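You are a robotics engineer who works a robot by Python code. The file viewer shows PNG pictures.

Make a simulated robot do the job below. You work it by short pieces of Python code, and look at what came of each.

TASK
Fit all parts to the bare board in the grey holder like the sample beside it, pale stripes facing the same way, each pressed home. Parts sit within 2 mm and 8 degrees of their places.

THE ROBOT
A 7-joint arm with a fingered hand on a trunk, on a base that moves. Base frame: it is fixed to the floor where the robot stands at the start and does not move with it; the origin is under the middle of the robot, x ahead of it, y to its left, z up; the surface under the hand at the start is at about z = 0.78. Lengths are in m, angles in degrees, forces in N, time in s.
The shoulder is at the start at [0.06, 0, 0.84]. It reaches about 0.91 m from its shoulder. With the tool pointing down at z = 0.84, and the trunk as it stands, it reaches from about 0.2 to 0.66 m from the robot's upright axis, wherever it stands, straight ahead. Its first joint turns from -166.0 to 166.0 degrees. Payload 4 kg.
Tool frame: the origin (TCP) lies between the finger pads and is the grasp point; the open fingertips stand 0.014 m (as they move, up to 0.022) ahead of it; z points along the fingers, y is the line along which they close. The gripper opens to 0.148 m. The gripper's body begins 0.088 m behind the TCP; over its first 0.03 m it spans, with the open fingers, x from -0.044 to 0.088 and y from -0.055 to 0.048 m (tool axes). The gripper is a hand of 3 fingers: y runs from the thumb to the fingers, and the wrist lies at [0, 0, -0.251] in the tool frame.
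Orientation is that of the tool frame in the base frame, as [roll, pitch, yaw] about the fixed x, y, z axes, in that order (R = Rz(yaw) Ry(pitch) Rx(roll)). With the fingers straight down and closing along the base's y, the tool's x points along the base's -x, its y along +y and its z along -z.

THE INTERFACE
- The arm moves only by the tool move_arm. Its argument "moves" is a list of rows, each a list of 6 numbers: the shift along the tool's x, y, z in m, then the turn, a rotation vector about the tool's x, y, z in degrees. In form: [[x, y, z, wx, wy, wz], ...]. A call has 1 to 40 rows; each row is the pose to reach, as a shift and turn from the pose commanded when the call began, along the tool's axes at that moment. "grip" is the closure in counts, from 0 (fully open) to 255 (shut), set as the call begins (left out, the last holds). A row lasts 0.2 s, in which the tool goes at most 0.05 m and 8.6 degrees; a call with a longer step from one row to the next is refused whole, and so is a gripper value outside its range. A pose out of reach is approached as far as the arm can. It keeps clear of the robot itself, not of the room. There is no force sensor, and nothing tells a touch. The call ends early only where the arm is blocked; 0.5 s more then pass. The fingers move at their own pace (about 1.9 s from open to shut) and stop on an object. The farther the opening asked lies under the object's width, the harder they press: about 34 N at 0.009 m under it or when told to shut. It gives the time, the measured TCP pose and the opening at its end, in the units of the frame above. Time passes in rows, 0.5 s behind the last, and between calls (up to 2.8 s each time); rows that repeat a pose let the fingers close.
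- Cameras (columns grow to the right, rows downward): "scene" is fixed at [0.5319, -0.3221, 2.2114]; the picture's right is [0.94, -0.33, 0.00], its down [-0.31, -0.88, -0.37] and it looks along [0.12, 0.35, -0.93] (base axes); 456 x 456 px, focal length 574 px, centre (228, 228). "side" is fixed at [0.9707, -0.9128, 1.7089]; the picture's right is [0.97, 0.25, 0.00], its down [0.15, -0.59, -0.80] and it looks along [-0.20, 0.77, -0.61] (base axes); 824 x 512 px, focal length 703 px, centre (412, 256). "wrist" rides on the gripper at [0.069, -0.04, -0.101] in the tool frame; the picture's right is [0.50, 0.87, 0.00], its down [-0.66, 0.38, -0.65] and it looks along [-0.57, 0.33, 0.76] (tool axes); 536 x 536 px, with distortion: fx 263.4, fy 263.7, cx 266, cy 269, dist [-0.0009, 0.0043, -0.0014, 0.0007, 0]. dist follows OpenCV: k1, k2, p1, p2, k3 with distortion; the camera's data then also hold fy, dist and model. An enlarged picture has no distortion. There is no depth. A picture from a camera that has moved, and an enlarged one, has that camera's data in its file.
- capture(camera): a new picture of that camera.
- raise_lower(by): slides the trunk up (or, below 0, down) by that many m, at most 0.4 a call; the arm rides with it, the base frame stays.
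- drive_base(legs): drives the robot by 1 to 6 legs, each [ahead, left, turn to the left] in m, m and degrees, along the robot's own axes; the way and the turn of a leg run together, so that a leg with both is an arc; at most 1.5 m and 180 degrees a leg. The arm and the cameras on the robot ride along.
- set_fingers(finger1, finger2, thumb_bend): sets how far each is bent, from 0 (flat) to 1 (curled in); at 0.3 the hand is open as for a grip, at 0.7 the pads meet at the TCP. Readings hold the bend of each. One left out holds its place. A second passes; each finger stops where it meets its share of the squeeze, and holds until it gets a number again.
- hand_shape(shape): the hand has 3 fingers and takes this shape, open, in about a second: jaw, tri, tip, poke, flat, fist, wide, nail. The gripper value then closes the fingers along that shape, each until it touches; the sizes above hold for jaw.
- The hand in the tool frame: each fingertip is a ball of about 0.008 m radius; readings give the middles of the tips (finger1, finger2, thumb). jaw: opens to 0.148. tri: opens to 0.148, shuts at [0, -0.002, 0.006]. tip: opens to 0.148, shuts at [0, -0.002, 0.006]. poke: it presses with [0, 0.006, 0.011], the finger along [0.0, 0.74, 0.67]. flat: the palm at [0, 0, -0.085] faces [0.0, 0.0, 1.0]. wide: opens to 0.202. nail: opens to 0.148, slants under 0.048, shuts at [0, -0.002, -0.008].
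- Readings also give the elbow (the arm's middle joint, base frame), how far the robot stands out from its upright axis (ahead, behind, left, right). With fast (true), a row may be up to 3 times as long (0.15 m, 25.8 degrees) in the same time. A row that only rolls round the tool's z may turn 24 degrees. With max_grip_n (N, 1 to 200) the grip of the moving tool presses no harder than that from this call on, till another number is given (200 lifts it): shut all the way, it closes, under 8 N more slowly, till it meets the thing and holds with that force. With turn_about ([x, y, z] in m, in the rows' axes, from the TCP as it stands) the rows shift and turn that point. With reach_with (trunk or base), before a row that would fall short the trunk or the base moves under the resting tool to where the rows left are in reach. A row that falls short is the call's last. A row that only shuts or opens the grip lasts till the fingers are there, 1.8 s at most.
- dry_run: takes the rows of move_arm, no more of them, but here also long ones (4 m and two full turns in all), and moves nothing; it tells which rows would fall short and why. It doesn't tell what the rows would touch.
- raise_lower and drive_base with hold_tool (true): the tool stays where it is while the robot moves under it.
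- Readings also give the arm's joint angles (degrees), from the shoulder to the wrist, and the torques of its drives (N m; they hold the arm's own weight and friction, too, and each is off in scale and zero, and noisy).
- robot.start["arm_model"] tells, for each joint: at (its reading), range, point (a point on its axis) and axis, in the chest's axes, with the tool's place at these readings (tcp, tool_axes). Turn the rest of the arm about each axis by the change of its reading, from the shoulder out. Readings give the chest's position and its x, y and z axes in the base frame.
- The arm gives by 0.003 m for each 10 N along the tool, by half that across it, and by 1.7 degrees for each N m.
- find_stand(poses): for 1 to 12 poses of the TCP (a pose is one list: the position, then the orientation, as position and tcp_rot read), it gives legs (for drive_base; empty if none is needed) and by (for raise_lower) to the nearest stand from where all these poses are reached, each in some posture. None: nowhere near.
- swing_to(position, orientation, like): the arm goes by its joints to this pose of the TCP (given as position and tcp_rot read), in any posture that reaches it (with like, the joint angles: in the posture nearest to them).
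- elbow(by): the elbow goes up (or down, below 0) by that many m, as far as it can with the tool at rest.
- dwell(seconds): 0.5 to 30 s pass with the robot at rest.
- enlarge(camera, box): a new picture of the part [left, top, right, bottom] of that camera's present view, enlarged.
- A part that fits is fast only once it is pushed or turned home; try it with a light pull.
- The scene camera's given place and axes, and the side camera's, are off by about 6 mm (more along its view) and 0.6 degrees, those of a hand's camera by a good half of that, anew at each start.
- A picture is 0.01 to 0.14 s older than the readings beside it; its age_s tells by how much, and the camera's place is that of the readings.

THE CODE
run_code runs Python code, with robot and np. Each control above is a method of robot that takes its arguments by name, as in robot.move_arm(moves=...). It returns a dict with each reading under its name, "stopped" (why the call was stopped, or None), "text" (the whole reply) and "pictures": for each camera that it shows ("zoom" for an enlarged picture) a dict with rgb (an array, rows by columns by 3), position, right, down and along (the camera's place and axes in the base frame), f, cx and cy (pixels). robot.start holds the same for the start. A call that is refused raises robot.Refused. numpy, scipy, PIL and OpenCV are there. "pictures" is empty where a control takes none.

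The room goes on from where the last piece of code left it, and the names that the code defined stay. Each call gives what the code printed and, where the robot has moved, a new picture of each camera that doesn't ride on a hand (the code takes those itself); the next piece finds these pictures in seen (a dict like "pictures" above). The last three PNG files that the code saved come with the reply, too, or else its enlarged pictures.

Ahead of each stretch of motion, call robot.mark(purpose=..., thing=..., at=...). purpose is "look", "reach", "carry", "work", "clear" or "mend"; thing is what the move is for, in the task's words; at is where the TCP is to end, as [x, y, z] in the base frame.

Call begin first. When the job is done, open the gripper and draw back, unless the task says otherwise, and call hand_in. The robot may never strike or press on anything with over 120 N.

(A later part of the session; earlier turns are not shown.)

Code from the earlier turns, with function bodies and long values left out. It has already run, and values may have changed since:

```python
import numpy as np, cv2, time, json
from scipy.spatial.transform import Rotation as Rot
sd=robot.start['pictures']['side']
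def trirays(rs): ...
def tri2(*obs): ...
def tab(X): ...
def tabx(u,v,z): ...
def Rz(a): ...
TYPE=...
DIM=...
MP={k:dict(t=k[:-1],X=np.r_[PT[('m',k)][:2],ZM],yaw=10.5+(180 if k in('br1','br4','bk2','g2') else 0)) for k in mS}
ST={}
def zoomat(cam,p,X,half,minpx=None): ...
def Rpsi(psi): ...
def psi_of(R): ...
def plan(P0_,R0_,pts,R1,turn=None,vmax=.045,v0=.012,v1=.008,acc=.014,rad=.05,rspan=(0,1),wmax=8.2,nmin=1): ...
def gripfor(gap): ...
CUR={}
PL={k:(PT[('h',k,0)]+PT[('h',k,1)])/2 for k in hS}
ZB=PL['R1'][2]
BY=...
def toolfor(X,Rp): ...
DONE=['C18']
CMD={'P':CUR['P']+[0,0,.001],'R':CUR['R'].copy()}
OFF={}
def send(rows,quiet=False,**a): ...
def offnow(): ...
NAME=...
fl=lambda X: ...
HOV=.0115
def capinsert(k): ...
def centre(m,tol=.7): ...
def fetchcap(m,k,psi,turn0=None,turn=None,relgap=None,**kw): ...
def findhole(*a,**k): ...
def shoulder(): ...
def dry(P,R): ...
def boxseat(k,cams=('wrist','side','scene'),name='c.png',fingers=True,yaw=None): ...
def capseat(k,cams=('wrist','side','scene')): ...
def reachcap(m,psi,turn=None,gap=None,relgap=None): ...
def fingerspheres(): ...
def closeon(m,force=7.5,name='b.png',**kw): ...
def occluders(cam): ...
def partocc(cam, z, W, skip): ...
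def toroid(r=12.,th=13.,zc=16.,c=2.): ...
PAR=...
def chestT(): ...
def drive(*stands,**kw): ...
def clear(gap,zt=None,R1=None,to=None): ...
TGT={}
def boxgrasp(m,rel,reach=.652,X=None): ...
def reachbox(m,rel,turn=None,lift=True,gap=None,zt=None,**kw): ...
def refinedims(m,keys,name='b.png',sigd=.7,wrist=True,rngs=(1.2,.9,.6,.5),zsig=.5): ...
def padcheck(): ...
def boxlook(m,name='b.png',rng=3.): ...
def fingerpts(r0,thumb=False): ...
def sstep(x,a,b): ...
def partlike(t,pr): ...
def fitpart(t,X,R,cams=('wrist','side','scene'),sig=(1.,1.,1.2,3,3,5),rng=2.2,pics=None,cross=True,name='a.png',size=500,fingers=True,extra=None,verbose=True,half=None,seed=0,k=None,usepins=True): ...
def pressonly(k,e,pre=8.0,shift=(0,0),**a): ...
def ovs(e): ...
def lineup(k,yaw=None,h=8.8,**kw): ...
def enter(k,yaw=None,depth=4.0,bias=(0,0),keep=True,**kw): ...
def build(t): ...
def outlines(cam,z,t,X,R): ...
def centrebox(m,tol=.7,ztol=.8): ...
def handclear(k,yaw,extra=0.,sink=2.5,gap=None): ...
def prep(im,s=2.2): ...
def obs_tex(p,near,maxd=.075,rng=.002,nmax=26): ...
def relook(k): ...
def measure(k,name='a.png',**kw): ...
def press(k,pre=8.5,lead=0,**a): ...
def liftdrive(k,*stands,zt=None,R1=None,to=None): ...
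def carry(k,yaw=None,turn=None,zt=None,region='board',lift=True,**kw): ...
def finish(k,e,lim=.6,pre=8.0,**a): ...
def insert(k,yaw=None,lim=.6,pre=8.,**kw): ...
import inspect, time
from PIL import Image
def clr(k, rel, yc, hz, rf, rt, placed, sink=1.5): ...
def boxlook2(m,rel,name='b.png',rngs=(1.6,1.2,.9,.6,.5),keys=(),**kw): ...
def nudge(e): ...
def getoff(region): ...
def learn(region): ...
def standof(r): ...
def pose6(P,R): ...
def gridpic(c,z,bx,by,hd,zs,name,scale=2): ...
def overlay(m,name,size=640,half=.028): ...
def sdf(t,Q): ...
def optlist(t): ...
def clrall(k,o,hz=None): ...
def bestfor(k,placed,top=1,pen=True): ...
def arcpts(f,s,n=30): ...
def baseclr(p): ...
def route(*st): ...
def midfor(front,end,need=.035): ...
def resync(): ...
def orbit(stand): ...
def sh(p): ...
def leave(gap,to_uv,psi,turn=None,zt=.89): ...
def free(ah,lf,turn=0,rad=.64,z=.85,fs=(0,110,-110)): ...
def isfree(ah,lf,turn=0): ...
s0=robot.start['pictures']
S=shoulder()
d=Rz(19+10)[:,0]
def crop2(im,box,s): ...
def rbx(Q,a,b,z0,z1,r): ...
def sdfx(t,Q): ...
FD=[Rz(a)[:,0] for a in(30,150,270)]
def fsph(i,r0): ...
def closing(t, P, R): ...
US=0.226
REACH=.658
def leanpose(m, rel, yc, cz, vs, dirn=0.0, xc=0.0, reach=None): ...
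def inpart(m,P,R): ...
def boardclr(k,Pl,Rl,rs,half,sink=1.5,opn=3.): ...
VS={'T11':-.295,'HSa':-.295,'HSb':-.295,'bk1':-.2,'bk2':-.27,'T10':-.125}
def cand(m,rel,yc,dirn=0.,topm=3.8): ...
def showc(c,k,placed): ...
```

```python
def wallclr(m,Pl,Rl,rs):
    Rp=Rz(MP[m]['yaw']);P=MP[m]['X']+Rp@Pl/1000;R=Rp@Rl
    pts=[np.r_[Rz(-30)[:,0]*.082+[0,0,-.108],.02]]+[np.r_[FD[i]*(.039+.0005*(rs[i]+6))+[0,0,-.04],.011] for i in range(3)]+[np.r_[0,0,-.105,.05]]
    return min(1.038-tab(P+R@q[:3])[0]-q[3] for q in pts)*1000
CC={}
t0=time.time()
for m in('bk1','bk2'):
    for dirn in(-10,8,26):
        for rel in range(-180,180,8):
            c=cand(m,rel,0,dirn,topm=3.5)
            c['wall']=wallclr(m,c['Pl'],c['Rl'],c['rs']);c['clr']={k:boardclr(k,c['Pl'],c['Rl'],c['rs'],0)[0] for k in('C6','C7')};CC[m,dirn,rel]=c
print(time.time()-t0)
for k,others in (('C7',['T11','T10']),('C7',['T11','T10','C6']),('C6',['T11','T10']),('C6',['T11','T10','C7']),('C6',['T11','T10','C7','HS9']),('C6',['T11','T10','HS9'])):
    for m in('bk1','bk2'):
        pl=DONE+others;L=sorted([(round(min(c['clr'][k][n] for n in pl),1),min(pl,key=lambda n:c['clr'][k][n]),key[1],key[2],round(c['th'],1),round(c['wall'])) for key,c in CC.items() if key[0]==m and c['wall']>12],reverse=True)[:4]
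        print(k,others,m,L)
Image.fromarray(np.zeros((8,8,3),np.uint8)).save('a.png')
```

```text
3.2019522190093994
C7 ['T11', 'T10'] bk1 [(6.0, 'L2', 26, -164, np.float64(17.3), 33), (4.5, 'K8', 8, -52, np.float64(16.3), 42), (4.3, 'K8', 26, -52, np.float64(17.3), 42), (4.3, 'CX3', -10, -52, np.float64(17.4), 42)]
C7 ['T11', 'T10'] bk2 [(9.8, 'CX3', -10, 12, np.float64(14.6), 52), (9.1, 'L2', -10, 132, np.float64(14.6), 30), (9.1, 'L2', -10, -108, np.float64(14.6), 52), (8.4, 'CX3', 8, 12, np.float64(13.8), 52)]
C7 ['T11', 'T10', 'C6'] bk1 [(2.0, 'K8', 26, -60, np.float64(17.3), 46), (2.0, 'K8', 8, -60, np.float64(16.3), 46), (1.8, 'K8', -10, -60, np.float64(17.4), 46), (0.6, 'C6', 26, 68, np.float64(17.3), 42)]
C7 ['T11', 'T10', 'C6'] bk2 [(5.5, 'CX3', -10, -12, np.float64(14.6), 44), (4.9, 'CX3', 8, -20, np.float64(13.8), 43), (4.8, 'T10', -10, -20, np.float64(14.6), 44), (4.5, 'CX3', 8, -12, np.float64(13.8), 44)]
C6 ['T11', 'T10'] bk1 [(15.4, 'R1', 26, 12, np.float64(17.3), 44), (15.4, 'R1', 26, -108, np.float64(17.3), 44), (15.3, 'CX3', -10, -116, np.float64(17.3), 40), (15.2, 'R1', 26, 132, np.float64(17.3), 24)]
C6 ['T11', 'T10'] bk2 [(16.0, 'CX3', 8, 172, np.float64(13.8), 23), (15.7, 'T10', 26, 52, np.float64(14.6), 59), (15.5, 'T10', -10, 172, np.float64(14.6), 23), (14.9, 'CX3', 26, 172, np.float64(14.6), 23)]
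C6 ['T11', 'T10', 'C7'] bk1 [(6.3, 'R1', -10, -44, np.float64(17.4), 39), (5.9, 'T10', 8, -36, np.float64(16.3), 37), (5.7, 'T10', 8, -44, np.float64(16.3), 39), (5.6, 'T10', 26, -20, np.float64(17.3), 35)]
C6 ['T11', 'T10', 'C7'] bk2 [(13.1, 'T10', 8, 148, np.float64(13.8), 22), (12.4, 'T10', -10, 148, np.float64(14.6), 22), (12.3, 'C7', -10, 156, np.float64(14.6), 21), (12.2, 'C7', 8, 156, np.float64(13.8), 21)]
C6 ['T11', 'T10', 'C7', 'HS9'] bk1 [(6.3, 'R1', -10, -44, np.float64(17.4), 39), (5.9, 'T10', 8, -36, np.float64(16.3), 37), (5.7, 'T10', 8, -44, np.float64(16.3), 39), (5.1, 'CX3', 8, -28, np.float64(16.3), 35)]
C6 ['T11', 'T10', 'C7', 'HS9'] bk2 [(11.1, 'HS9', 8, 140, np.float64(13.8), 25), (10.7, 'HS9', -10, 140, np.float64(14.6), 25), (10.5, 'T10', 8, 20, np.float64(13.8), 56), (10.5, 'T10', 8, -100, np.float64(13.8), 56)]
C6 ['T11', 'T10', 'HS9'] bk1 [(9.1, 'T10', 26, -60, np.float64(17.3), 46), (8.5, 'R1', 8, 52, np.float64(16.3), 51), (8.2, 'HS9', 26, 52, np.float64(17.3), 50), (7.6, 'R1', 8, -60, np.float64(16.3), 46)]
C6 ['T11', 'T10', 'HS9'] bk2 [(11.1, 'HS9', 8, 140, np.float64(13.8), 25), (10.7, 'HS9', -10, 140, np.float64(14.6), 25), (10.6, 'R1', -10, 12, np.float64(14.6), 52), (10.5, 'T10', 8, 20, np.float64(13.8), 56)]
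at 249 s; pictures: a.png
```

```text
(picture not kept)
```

```python
GL={};_boxgrasp0=boxgrasp
def boxgrasp(m,rel=None,**kw):
    if m not in GL: return _boxgrasp0(m,rel,**kw)
    g=GL[m];R=g['R'];return MP[m]['X']+[0,0,g['cz']/1000]-R[:,1]*g['yc']/1000-R[:,2]*.006,R
def setlean(m,rel,yc,topm=3.5,dirn=0.,reach=.657):
    global REACH
    REACH=reach;VS[m]=shoulder();c=cand(m,rel,yc,dirn,topm);P,R,th=leanpose(m,rel,yc,c['cz'],VS[m],dirn);GL[m]=dict(R=R,yc=yc,cz=c['cz'],c=c);return c
def wristmax(rows):
    S=shoulder();out=[]
    for r in rows:
        P=CMD['P']+CMD['R']@np.array(r[:3]);R=CMD['R']@Rot.from_rotvec(r[3:],degrees=True).as_matrix();out.append(np.linalg.norm(P-R[:,2]*.251-S))
    return max(out),out[-1]
def go(pts,R1,region=None,grip=None,force=None,quiet=False,hold=0,limit=.6625,**kw):
    d,Rd=getoff(region) if region else offnow()
    q=[np.array(p)-d for p in pts]
    if np.linalg.norm(np.array(pts[0])[:2]-CUR['P'][:2])<1e-6: q[0][:2]=CMD['P'][:2]
    rows=plan(CMD['P'],CMD['R'],q,Rd.T@R1,**kw);rows+=[rows[-1]]*hold;a={}
    w=wristmax(rows);assert w[0]<limit,('wrist too far',w)
    if grip is not None: a['grip']=grip
    if force is not None: a['max_grip_n']=force
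    r=send(rows,quiet,**a);CUR['R']=R1;CUR['P']=np.array(pts[-1],float);CUR['goal']=CUR['P'].copy()
    if r['stopped']: print('STOPPED',r['stopped'])
    return r
def reachlean(m,gap,zt=.885,turn=None,lift=False,rs=None,up=.0,look_=True):
    P,R=boxgrasp(m);TGT.update(P=P,R=R,m=m);robot.mark(purpose='reach',thing=NAME[MP[m]['t']],at=fl(P))
    pts=([np.r_[CUR['P'][:2],zt]] if lift else [])+[np.r_[P[:2],zt],P+[0,0,up]]
    L=np.linalg.norm(np.diff(np.array([CUR['P']]+pts),axis=0),axis=1);f=1-L[-1]/L.sum()
    go(pts,R,region='mat',grip=gripfor(gap/1000),turn=turn,rspan=rs or (.8*L[0]/L.sum() if lift else 0,f-.06),rad=.03,v0=.003 if lift else .012,v1=.005)
OFF['mat']=[(np.zeros(3),np.eye(3))];OFF['board']=[(np.zeros(3),np.eye(3))]
robot.mark(purpose='reach',thing=NAME['T11'],at=fl(MP['T11']['X']+[0,0,.019]))
r=drive((0.166,-0.159,0.),(0.166,-0.28,0.))
if not r['stopped']:
    c=setlean('T11',-90,7.3,topm=3.3);showc(c,'T11',DONE)
    reachlean('T11',41)
    e=boxlook2('T11',None,name='a.png');learn('mat')
```

```text
base [ 0.1668 -0.2814 -0.016 ] t 250.9  reading-CMD [-3.2  1.6  0.3]
T11 rel -90 yc 7.3 dir 0 lean 10.7 cz 12.4 r [20.6 20.6  9.8] balls [[3, 18, 14], [3, -18, 14], [-17, 0, 10]]
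      half 0 low 0.3 {'K8': 1.4, 'C15': 4.5}
      half 180 low 0.3 {'CX4': 1.8, 'T10?': -7.1, 'C18': -2.7}
t 253.4 P [0.9876, -0.0264, 0.8115] rot [169.5, -0.1, 100.4] gap 0.0413 q [3.2, 80.0, -7.9, 27.7, 7.8, 62.1, 1.7] tq [-0.07, -19.1, -0.64, -4.11, -0.03, -0.19, 0.01]  
T11 {} xy [-0.01  0.01] cam [ 0.69 -0.86  1.16] rms 0.067
error mm [ 0.09 -2.05 -0.09]
offset mat [-3.1 -0.8  2.4] [-0.01  0.21 -0.11]
  beyond the reading [ 0.1 -2.5  2.1]
at 253 s; pictures: scene, side, a.png
```

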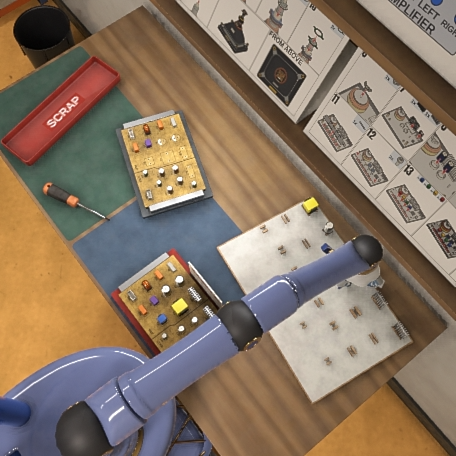

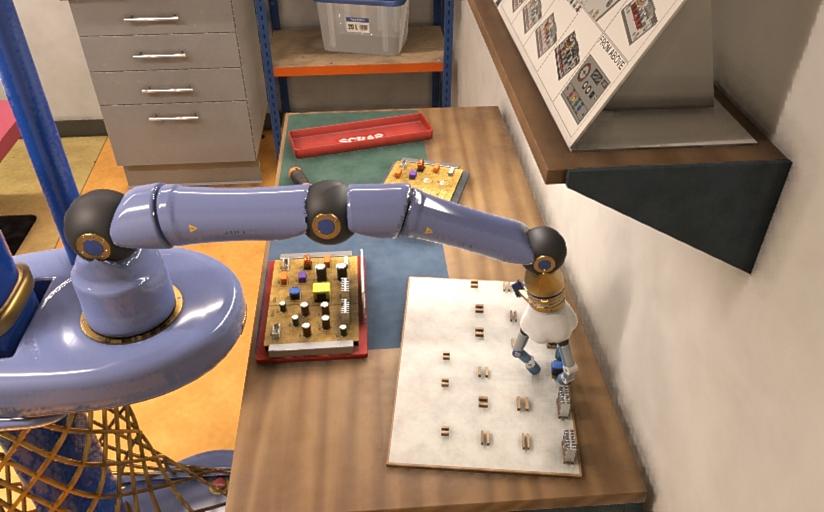

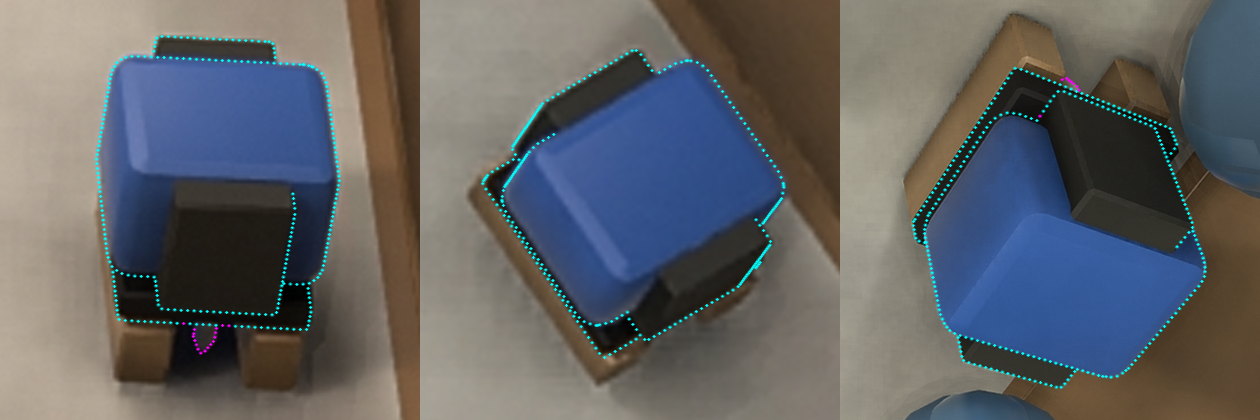

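```python
refinedims('T11',['a','yb','h','b','ca','ch','ba','bb','hb','r'],name='b.png',sigd=.5,rngs=(.9,.6,.5))
DIM['T11']=(PAR['T11']['a'],PAR['T11']['b'],PAR['T11']['h'])
P,R=boxgrasp('T11');e=(CUR['P']-P)*1000;print(e)
nudge(e);e=boxlook2('T11',None,name='b.png')
def ballsnow(m):
    Pl,Rl=inpart(m,CUR['P'],CUR['R']);c=closing(MP[m]['t'],Pl,Rl);print('would touch at',[(round(x[0],1),x[2].round(1).tolist()) if x else None for x in c])
ballsnow('T11')
```

```text
T11 {'a': 20.33, 'yb': 16.06, 'h': 18.27, 'b': 21.95, 'ca': 10.97, 'ch': 17.01, 'ba': 17.56, 'bb': 19.7, 'hb': 2.24, 'r': 2.46} xy [0.01 0.02] cam [ 0.45 -0.26 -0.38] rms 0.051
[ 0.5346 -2.3266 -0.4679]
t 254.2 P [0.9878, -0.0248, 0.8118] rot [169.5, -0.1, 100.4] gap 0.0413 q [3.1, 80.3, -7.9, 27.1, 7.7, 62.4, 1.9] tq [-0.25, -19.31, -0.45, -4.58, 0.03, -0.26, -0.01]  
T11 {} xy [ 0.   -0.01] cam [ 1.61 -0.14  0.42] rms 0.072
error mm [ 1.25  0.59 -0.18]
would touch at [(20.1, [4.0, 17.8, 13.3]), (20.9, [4.3, -17.8, 13.4]), (11.2, [-17.0, 0.4, 9.5])]
at 254 s; pictures: scene, side, b.png
```

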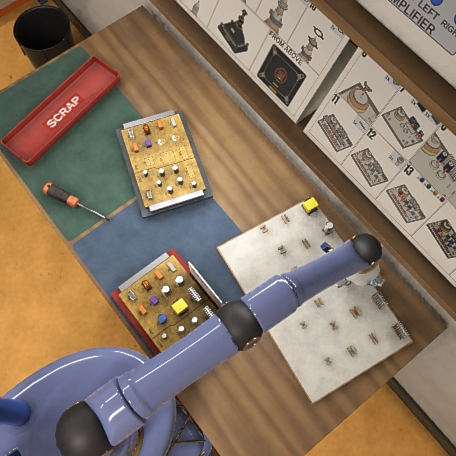

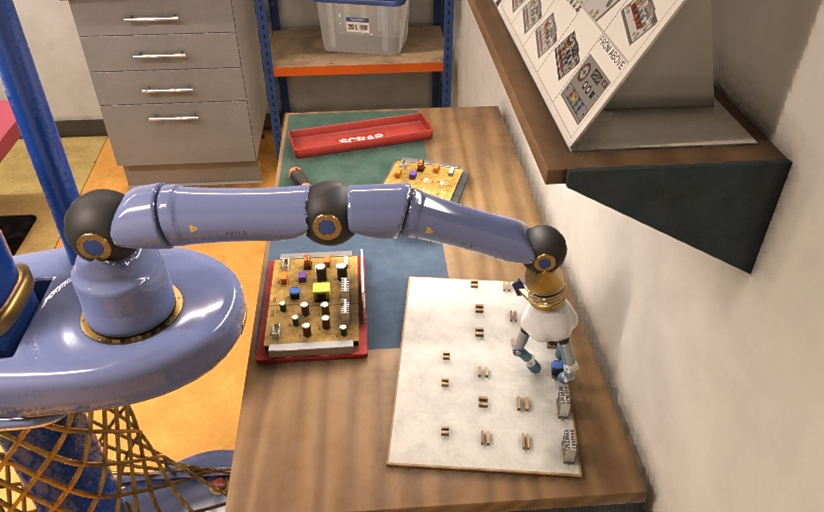

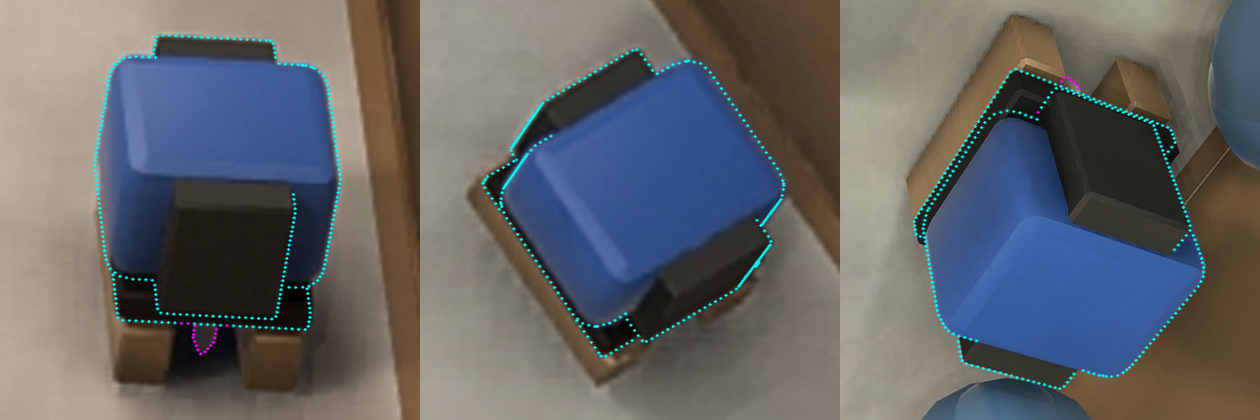

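```python
X,R=closeon('T11',cams=('wrist','side'),name='a.png')
def handclr(k,yaw,sink=1.5,extra=0.,placed=None):
    Pt,Rt=toolfor(PL[k]-[0,0,sink/1000],Rz(yaw));tp=np.array(ST['fingertips'])*1000;out={};low=99
    for i in range(3):
        Q,rr=fsph(i,tp[i]@FD[i]+1.2+extra);W=Pt+Q/1000@Rt.T;low=min(low,float(((W[:,2]-ZB)*1000-np.minimum(rr,8.5)).min()))
        for n in placed or DONE:
            if n==k: continue
            c=float((sdf(TYPE[n],(W-PL[n])@Rz(BY)*1000)-rr).min())
            if c<9: out[n,i]=round(c,1)
    out['board']=round(low,1);return out
print(handclr('T11',BY),handclr('T11',BY,sink=0))
z=zoomat('side',sd,MP['T11']['X']+[0,0,.01],.04);Image.fromarray(z['rgb']).save('b.png')
```

```text
t 255.9 P [0.9878, -0.0249, 0.8116] rot [169.5, -0.1, 100.4] gap 0.0148 q [3.1, 80.3, -7.9, 27.1, 7.8, 62.4, 1.9] tq [-0.54, -19.56, -0.66, -4.55, 0.03, -0.25, 0.02]  
[[0.0155, 0.0076, 0.0063], [-0.0179, 0.0089, 0.0046], [-0.0005, -0.0077, 0.0053]]
fit T11 d [ 1.53 -0.11  0.22 -0.68  0.17  0.39] n {'wrist': 129, 'side': 83}  yaw 10.88 tilt [0.17 0.68] sd tips [0.17 0.24 0.06]
in hand [-0.83  5.37 17.06]
{('K8', 0): 3.0, ('C15', 1): 6.0, 'board': -2.2} {('K8', 0): 3.5, ('C15', 1): 6.3, 'board': -0.7}
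at 256 s; pictures: scene, side, a.png, b.png
```

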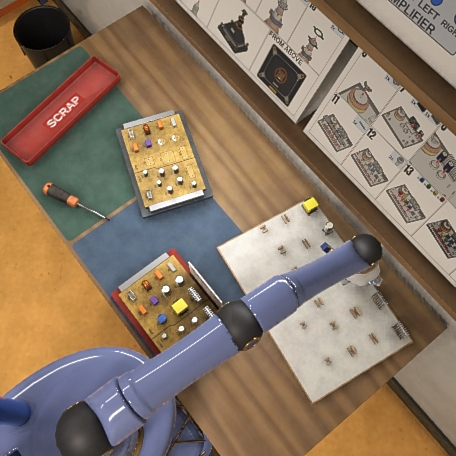

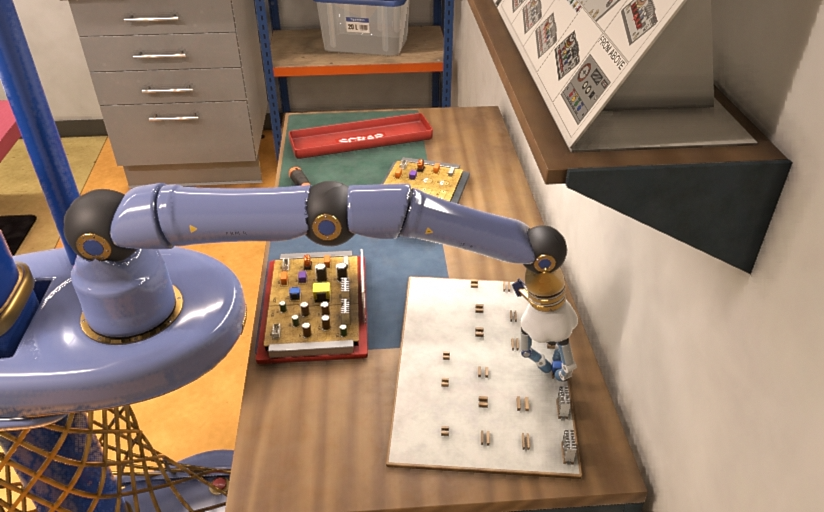

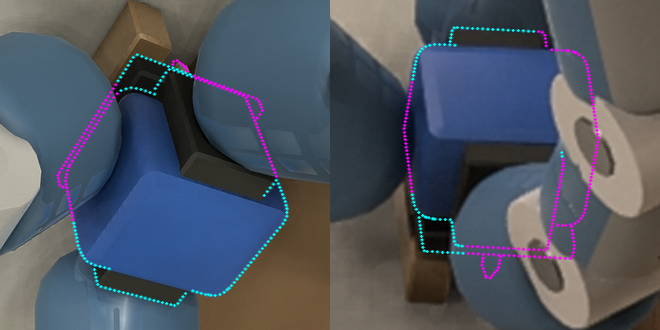

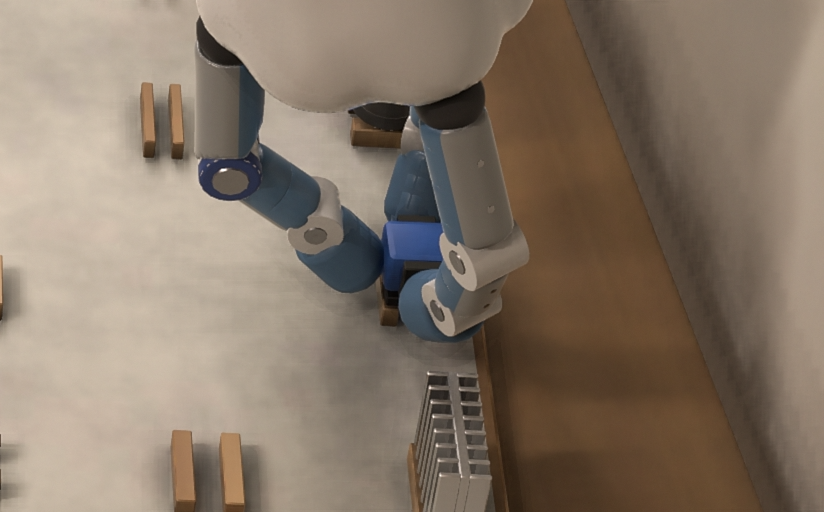

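```python
liftdrive('T11',(0.166,-0.125,0.),zt=.885)
X,R=carry('T11',lift=False,zt=.885)
print(handclr('T11',BY),handclr('T11',BY,sink=0))
```

```text
base [ 0.1664 -0.1242 -0.0523] t 258.9  reading-CMD [-1.8  0.8 -1.5]
t 262.5 P [0.576, 0.4659, 0.8401] rot [169.6, -0.8, 88.7] gap 0.0139 q [-51.4, 57.3, -15.6, 71.5, 5.6, 47.0, 60.0] tq [-0.23, -17.56, -1.59, -3.7, -0.11, -0.25, -0.04]  
pnp n 24  d [ 1.08 -1.58 -0.75  0.03 -0.09  0.07] rms 0.3 tool [0.5776 0.4646 0.8407] psi -91.25 lean [10.44  0.55]
fit T11 d [ 0.52  0.06  0.52  0.86 -1.21 -0.75] n {'wrist': 142, 'side': 105, 'scene': 23}  yaw -1.43 tilt [-0.91 -1.  ] sd tips [0.12 0.17 0.06]
T11 underside [ 1.96 -1.23 13.36] pin tips [ 2.06 -1.12  6.76] in hand [-0.61  6.16 16.69] slip [ 0.22  0.79 -0.38]
offset board [-0.8 -1.1  1.8] [0.15 0.31 0.13]
  beyond the reading [ 1.  -1.9  3.3]
{('K8', 0): 1.7, ('C15', 1): 7.0, 'board': -2.3} {('K8', 0): 2.1, ('C15', 1): 7.3, 'board': -0.8}
at 263 s; pictures: scene, side, a.png
```

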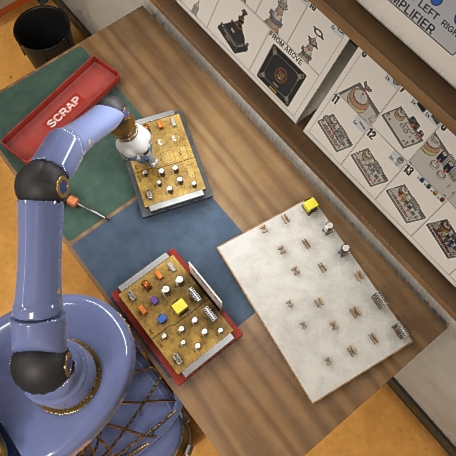

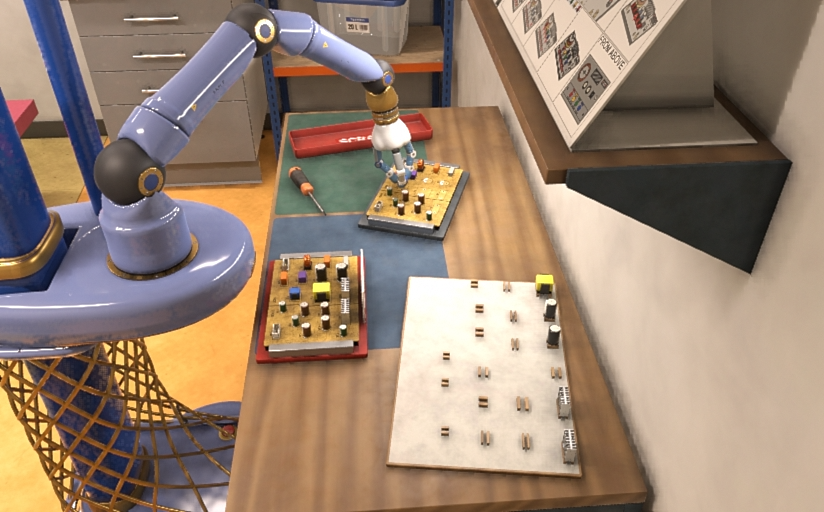

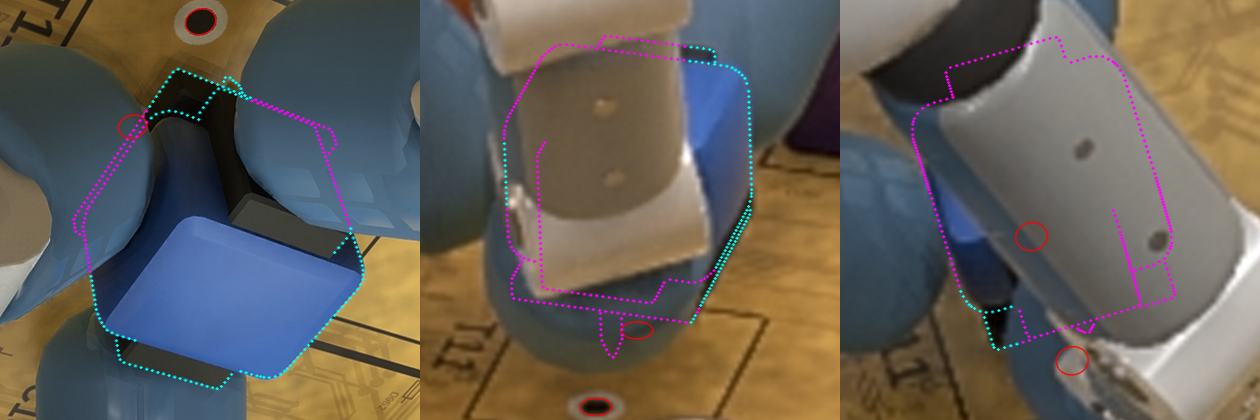

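```python
ok=insert('T11',lim=.55);print(ok)
```

```text
t 263.3 P [0.5753, 0.4679, 0.835] rot [170.5, 0.3, 89.2] gap 0.014 q [-50.9, 58.7, -15.1, 69.1, 5.7, 49.2, 59.4] tq [-0.17, -17.45, -2.1, -3.62, -0.12, -0.2, -0.05]  
pnp n 23 [('t', 166)] d [ 1.06 -1.28 -0.03  0.   -0.03  0.13] rms 0.33 tool [0.5769 0.4658 0.8369] psi -90.62 lean [ 9.53 -0.41]
fit T11 d [-0.05  0.12  0.14 -0.5  -0.18 -0.23] n {'wrist': 143, 'side': 86, 'scene': 29}  yaw -1.12 tilt [-0.16  0.56] sd tips [0.12 0.15 0.07]
T11 underside [ 1.04 -0.14  9.58] pin tips [ 1.06 -0.21  2.98] in hand [-0.56  6.15 16.55] slip [ 0.04 -0.   -0.14]
t 264.4 P [0.5754, 0.4686, 0.8291] rot [170.5, 0.3, 89.3] gap 0.014 q [-50.7, 59.4, -15.0, 68.8, 5.8, 48.7, 59.4] tq [0.11, -16.92, -1.99, -3.47, -0.22, -0.49, -0.01]  
pnp n 25  d [ 1.44 -1.41  0.98  0.07 -0.11  0.05] rms 0.29 tool [0.5773 0.4664 0.8317] psi -90.61 lean [ 9.55 -0.36]
fit T11 d [-0.23  0.03  0.1  -0.23  2.02 -0.05] n {'wrist': 135, 'side': 79, 'scene': 32}  yaw -1.17 tilt [1.84 0.75] sd tips [0.12 0.17 0.07]
T11 underside [0.86 0.42 4.49] pin tips [ 0.65  0.33 -2.1 ] in hand [-0.57  5.63 16.36] slip [-0.01 -0.52 -0.19]
F 1.1
t 265.8 P [0.5731, 0.4669, 0.8246] rot [170.4, 0.1, 89.3] gap 0.0155 q [-50.9, 59.8, -14.9, 69.2, 5.8, 47.8, 59.6] tq [0.13, -8.2, -1.25, -1.32, -0.02, -0.71, 0.06]  
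pnp n 23  d [ 2.04 -0.86 -0.19 -0.01 -0.09  0.03] rms 0.27 tool [0.5751 0.4658 0.8262] psi -90.62 lean [ 9.65 -0.18]
F 15.5 [[0.0163, 0.0096, 0.0051], [-0.0169, 0.0104, 0.0045], [-0.0003, -0.0074, 0.0036]]
T11 seat (outline) [-0.   -0.08 -0.01] tilt [ 0.2 -0. ] yaw 0.1
t 267.3 P [0.5748, 0.4671, 0.8266] rot [170.6, 0.3, 89.2] gap 0.0141 q [-50.7, 59.4, -15.0, 69.1, 5.7, 48.5, 59.5] tq [0.02, -18.38, -2.72, -4.18, -0.31, -0.38, -0.01]  
pnp n 24  d [ 0.67 -0.84  0.37 -0.   -0.1   0.1 ] rms 0.29 tool [0.5765 0.4658 0.8293] psi -90.62 lean [ 9.48 -0.39]
pull F -1.4 [[0.0176, 0.0086, 0.0063], [-0.018, 0.0086, 0.006], [0.0007, -0.0096, 0.006]]
T11 seat (outline) [-0.08 -0.07  0.09] tilt [0.2 0.2] yaw -0.3
True
at 267 s; pictures: scene, side, a.png, c.png
```

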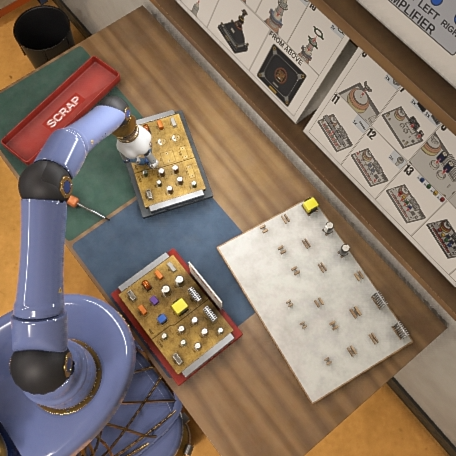

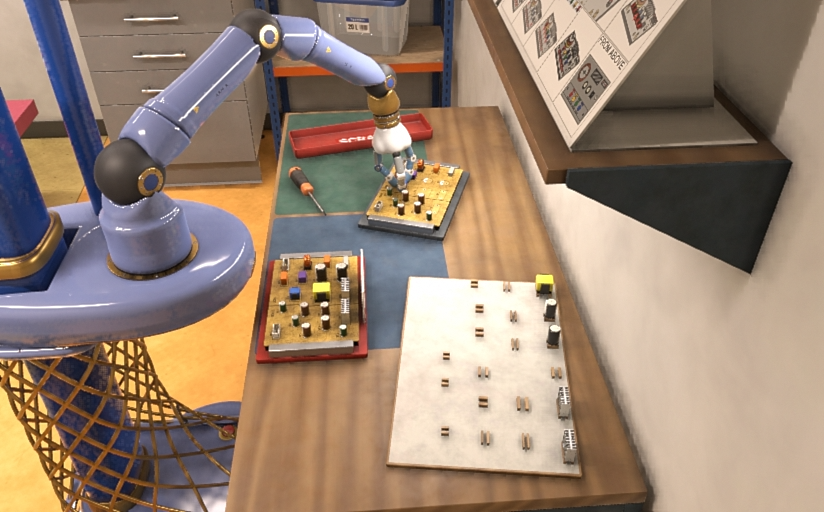

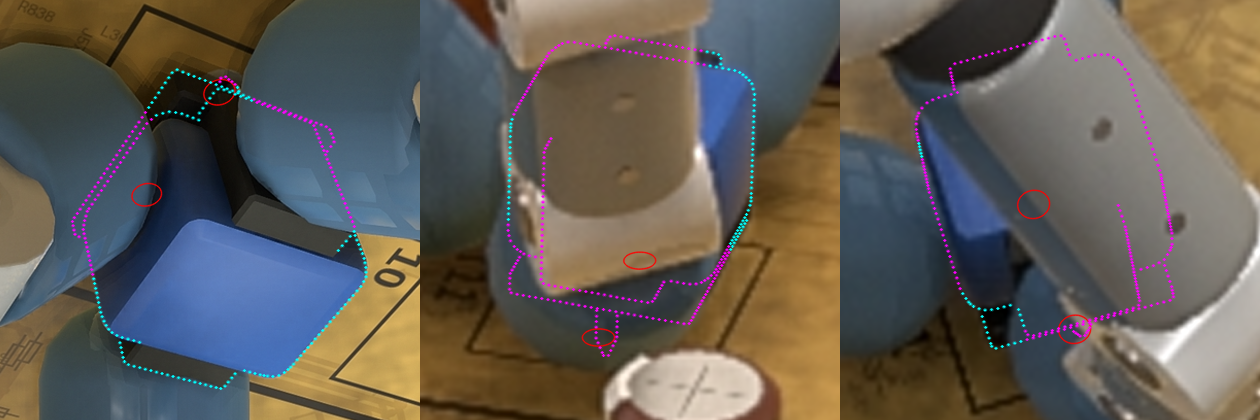

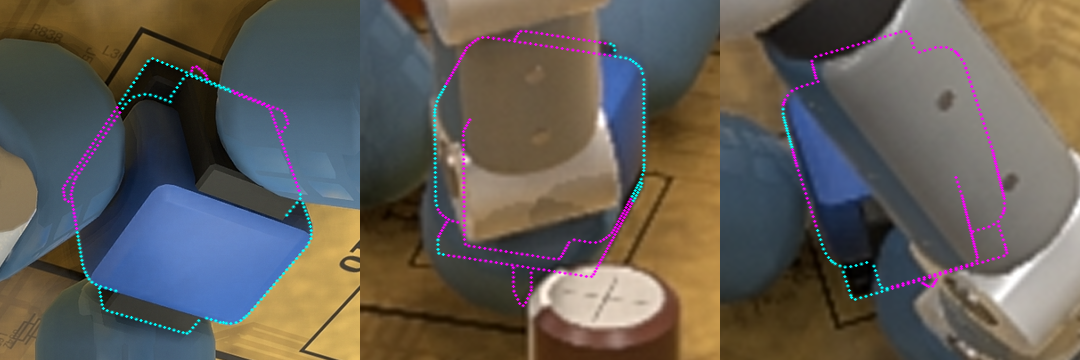

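```python
clear(.031,zt=.872)
c=setlean('T10',-90,10.,topm=3.5);showc(c,'T10',DONE);print('wall',wallclr('T10',c['Pl'],c['Rl'],[30]*3))
reachlean('T10',56,zt=.88)
e=boxlook2('T10',None,name='a.png');learn('mat');ballsnow('T10')
boxseat('T11',('side','scene'))
```

```text
T10 rel -90 yc 10.0 dir 0 lean 16.2 cz 18.9 r [28.8 28.8 13.8] balls [[4, 25, 21], [4, -25, 21], [-23, 0, 13]]
      half 0 low 3.1 {'C7?': -3.0, 'T11': -3.6, 'C13': -3.1}
      half 180 low 3.1 {'C7?': -5.2, 'HS9?': -10.1, 'C13': 4.0, 'C15': 5.7}
wall 52.79204119706517
t 272.4 P [0.9381, 0.192, 0.8172] rot [163.8, 0.1, 100.5] gap 0.0545 q [-2.9, 78.4, -6.8, 31.2, 4.3, 54.5, 9.0] tq [-0.15, -19.06, -0.71, -4.61, -0.01, -0.32, -0.03]  
T10 {} xy [-0. -0.] cam [ 1.3  -1.03 -1.04] rms 0.052
error mm [ 0.27 -0.79 -1.24]
offset mat [-1.5 -1.5  0.7] [-0.11  0.06 -0.06]
  beyond the reading [ 0.3 -1.2  1. ]
would touch at [(29.7, [4.6, 24.9, 19.7]), (27.8, [3.7, -24.9, 19.5]), (13.9, [-23.0, -0.8, 11.7])]
T11 seat (outline) [0.12 0.   0.51] tilt [ 0.4 -0.8] yaw -0.6
at 272 s; pictures: scene, side, a.png, c.png
```

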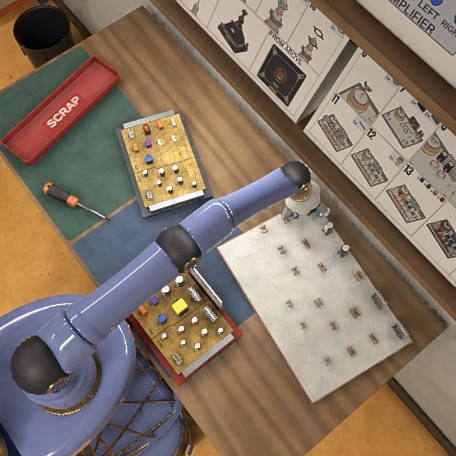

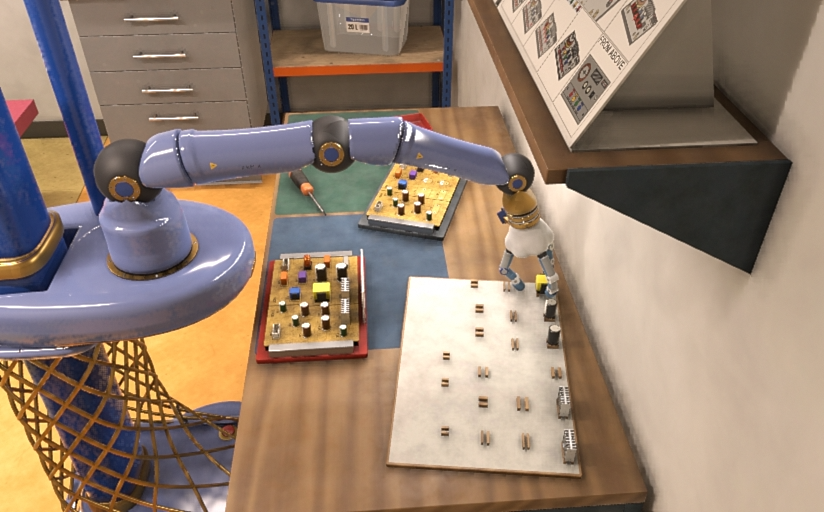

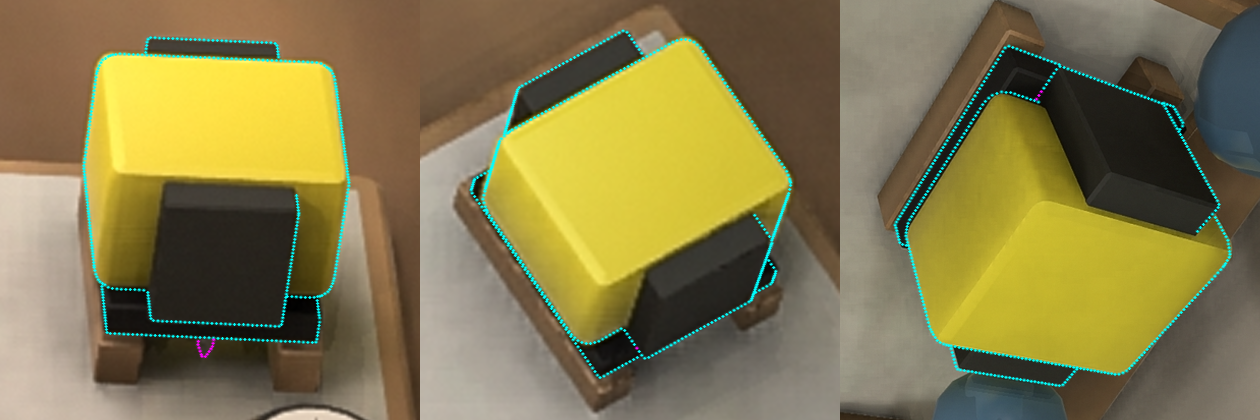

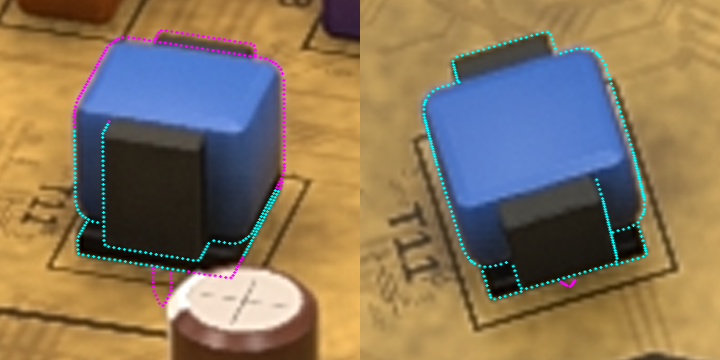

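```python
refinedims('T10',['a','yb','h','b','ca','ch','ba','bb','hb','r'],name='b.png',sigd=.5,rngs=(.9,.6,.5))
DIM['T10']=(PAR['T10']['a'],PAR['T10']['b'],PAR['T10']['h'])
P,R=boxgrasp('T10');e=(CUR['P']-P)*1000;print(e);ballsnow('T10')
if np.hypot(*e[:2])>1.2 or e[2]<-1.6: nudge(e);e=boxlook2('T10',None,name='b.png');ballsnow('T10')
X,R=closeon('T10',cams=('wrist','side'),name='a.png')
print(handclr('T10',BY+180),handclr('T10',BY+180,sink=0))
z=zoomat('side',sd,MP['T10']['X']+[0,0,.01],.045);Image.fromarray(z['rgb']).save('c.png')
```

```text
T10 {'a': 32.23, 'yb': 27.2, 'h': 26.45, 'b': 36.28, 'ca': 17.37, 'ch': 24.56, 'ba': 28.93, 'bb': 31.89, 'hb': 4.59, 'r': 3.13} xy [-0.02 -0.16] cam [-0.07 -0.25  0.07] rms 0.043
[ 0.22   -0.8828 -1.1695]
would touch at [(29.9, [4.6, 24.9, 19.8]), (27.7, [3.6, -24.9, 19.6]), (13.9, [-23.1, -0.9, 11.7])]
t 274.5 P [0.9382, 0.1915, 0.8168] rot [163.8, 0.1, 100.5] gap 0.0237 q [-2.9, 78.4, -6.8, 31.2, 4.3, 54.6, 8.9] tq [-0.37, -19.4, -0.45, -4.37, -0.06, -0.46, 0.0]  
[[0.0241, 0.0137, 0.0064], [-0.0242, 0.0139, 0.0059], [-0.0003, -0.012, 0.005]]
fit T10 d [ 0.4  -0.33 -0.4   1.24 -0.58  0.89] n {'wrist': 281, 'side': 133}  yaw 11.38 tilt [-0.57 -1.24] sd tips [0.1  0.13 0.05]
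in hand [ 0.81  5.56 22.9 ]
{('C13', 0): 4.2, ('C15', 0): 6.3, 'board': 0.8} {('C13', 0): 4.4, ('C15', 0): 6.5, 'board': 2.3}
at 275 s; pictures: scene, side, b.png, a.png, c.png
```

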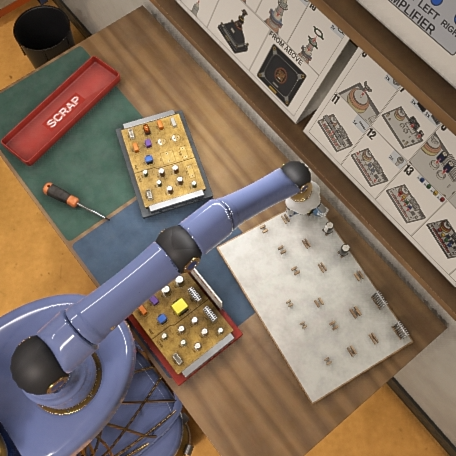

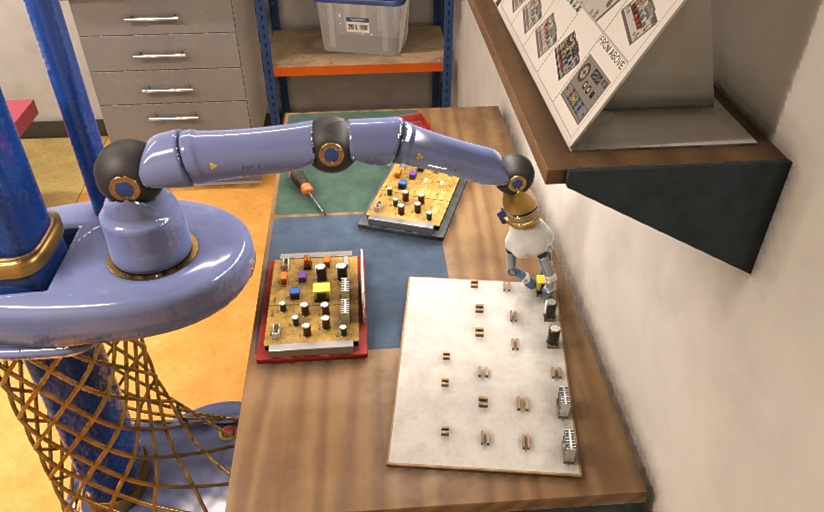

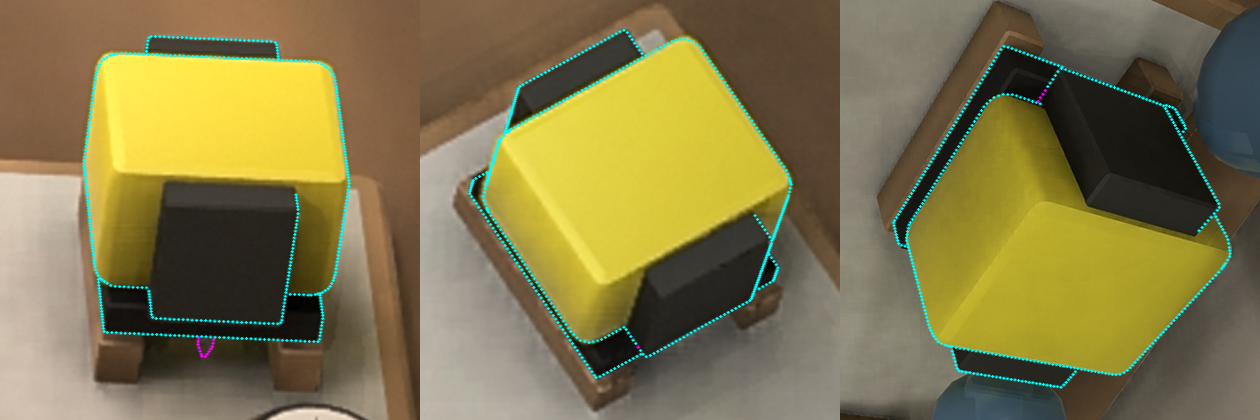

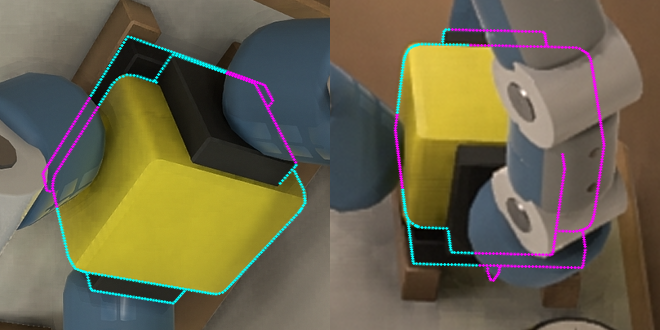

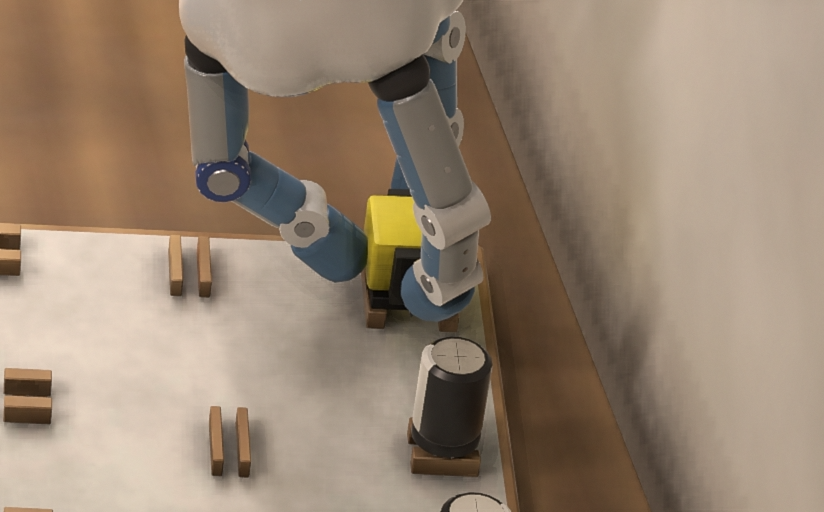

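```python
liftdrive('T10',(0.166,-0.025,0.),zt=.885)
Pt,Rt=toolfor(PL['T10']+[0,0,HOV],Rz(BY+180));print(psi_of(Rt),np.linalg.norm(Pt-Rt[:,2]*.251-shoulder()))
X,R=carry('T10',yaw=BY+180,turn=169,lift=False,zt=.885)
print(handclr('T10',BY+180),handclr('T10',BY+180,sink=0))
```

```text
base [ 0.165  -0.0239  0.031 ] t 277.3  reading-CMD [-2.7 -1.2 -0.9]
88.47662146071634 0.6377417809826705
t 282.5 P [0.6493, 0.4636, 0.8415] rot [164.5, 1.1, -92.0] gap 0.0254 q [-9.2, 72.7, 31.8, 44.2, -19.3, 78.2, -130.5] tq [-0.48, -19.15, 2.69, -3.38, 0.19, 0.18, 0.01]  
pnp n 27  d [ 0.46 -0.6   0.52 -0.07  0.06  0.1 ] rms 0.23 tool [0.6495 0.4621 0.844 ] psi 88.22 lean [-15.34   1.48]
fit T10 d [-1.16 -0.02  0.48  0.57 -0.11 -0.41] n {'wrist': 282, 'side': 215, 'scene': 12}  yaw 178.56 tilt [ 0.01 -0.34] sd tips [0.11 0.12 0.07]
T10 underside [ 0.24  1.59 11.91] pin tips [0.24 1.63 5.31] in hand [ 0.73  6.77 22.74] slip [-0.08  1.22 -0.15]
offset board [-1.6 -0.2  0.9] [-0.16  0.27 -0.16]
  beyond the reading [1.1 1.1 1.8]
{('C13', 0): 3.1, ('C15', 0): 7.4, 'board': 0.5} {('C13', 0): 3.4, ('C15', 0): 7.6, 'board': 2.0}
at 283 s; pictures: scene, side, a.png
```

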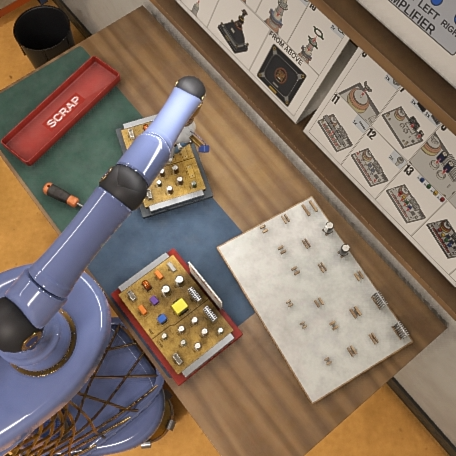

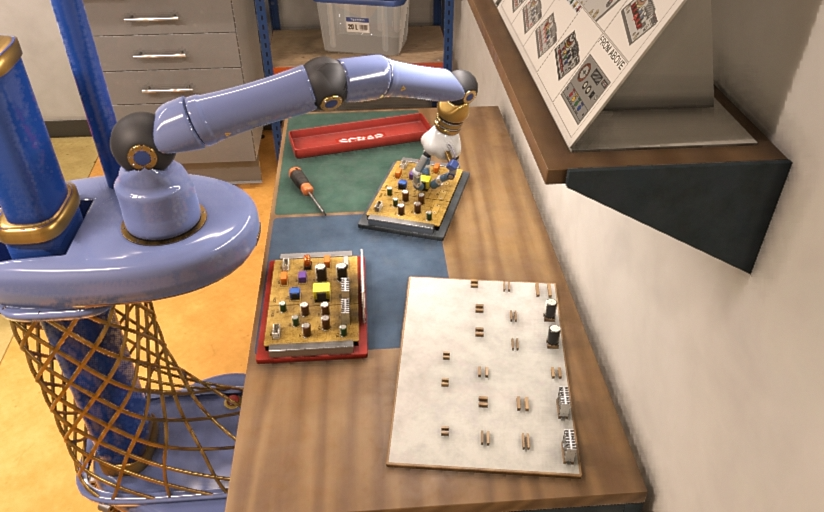

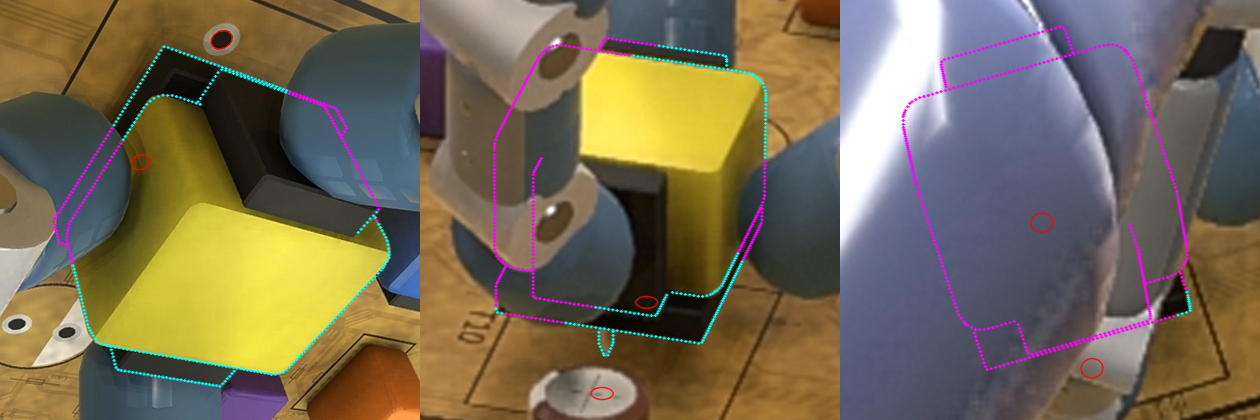

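```python
ok=insert('T10',yaw=BY+180,lim=.6);print(ok)
```

```text
t 283.6 P [0.6493, 0.4619, 0.835] rot [164.5, 1.1, -92.1] gap 0.0255 q [-9.0, 73.2, 31.7, 44.6, -19.4, 77.4, -130.7] tq [-0.35, -18.24, 2.7, -3.26, 0.11, 0.0, -0.03]  
pnp n 25  d [ 1.05 -0.43  0.15 -0.08  0.06  0.1 ] rms 0.22 tool [0.65   0.4609 0.8368] psi 88.16 lean [-15.29   1.54]
fit T10 d [ 0.06 -0.02  0.05  0.12  0.5  -0.1 ] n {'wrist': 285, 'side': 193, 'scene': 12}  yaw 178.39 tilt [ 0.45 -0.51] sd tips [0.12 0.12 0.07]
T10 underside [0.7  0.44 4.67] pin tips [ 0.65  0.5  -1.93] in hand [ 0.73  6.84 22.71] slip [-0.01  0.07 -0.03]
F 1.5
t 285.0 P [0.6487, 0.4608, 0.8289] rot [164.4, 1.2, -92.1] gap 0.0262 q [-9.0, 73.9, 31.6, 44.4, -19.4, 76.9, -130.9] tq [-1.16, -11.27, 0.64, -0.97, -0.36, -0.42, -0.03]  
pnp n 25  d [ 0.91 -0.42  0.27 -0.05  0.06  0.07] rms 0.19 tool [0.6494 0.4603 0.8306] psi 88.13 lean [-15.4    1.65]
F 13.3 [[0.0232, 0.0142, 0.0048], [-0.0226, 0.0145, 0.0054], [0.0002, -0.0112, 0.005]]
T10 seat (outline) [-0.17 -0.19  0.13] tilt [0.3 0.5] yaw -0.7
t 286.5 P [0.6486, 0.4605, 0.8324] rot [164.6, 1.1, -92.1] gap 0.0256 q [-8.7, 72.8, 31.6, 45.7, -19.4, 76.6, -130.5] tq [-0.46, -19.26, 2.81, -3.9, 0.18, 0.78, 0.01]  
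pnp n 24  d [ 0.76 -0.83  0.62 -0.05  0.05  0.13] rms 0.25 tool [0.6489 0.4597 0.8345] psi 88.16 lean [-15.25   1.54]
pull F -0.2 [[0.0238, 0.0132, 0.0055], [-0.0246, 0.0133, 0.0061], [0.0004, -0.0117, 0.0049]]
T10 seat (outline) [-0.17 -0.21  0.13] tilt [0.3 0.4] yaw -0.6
True
at 286 s; pictures: scene, side, a.png, c.png
```

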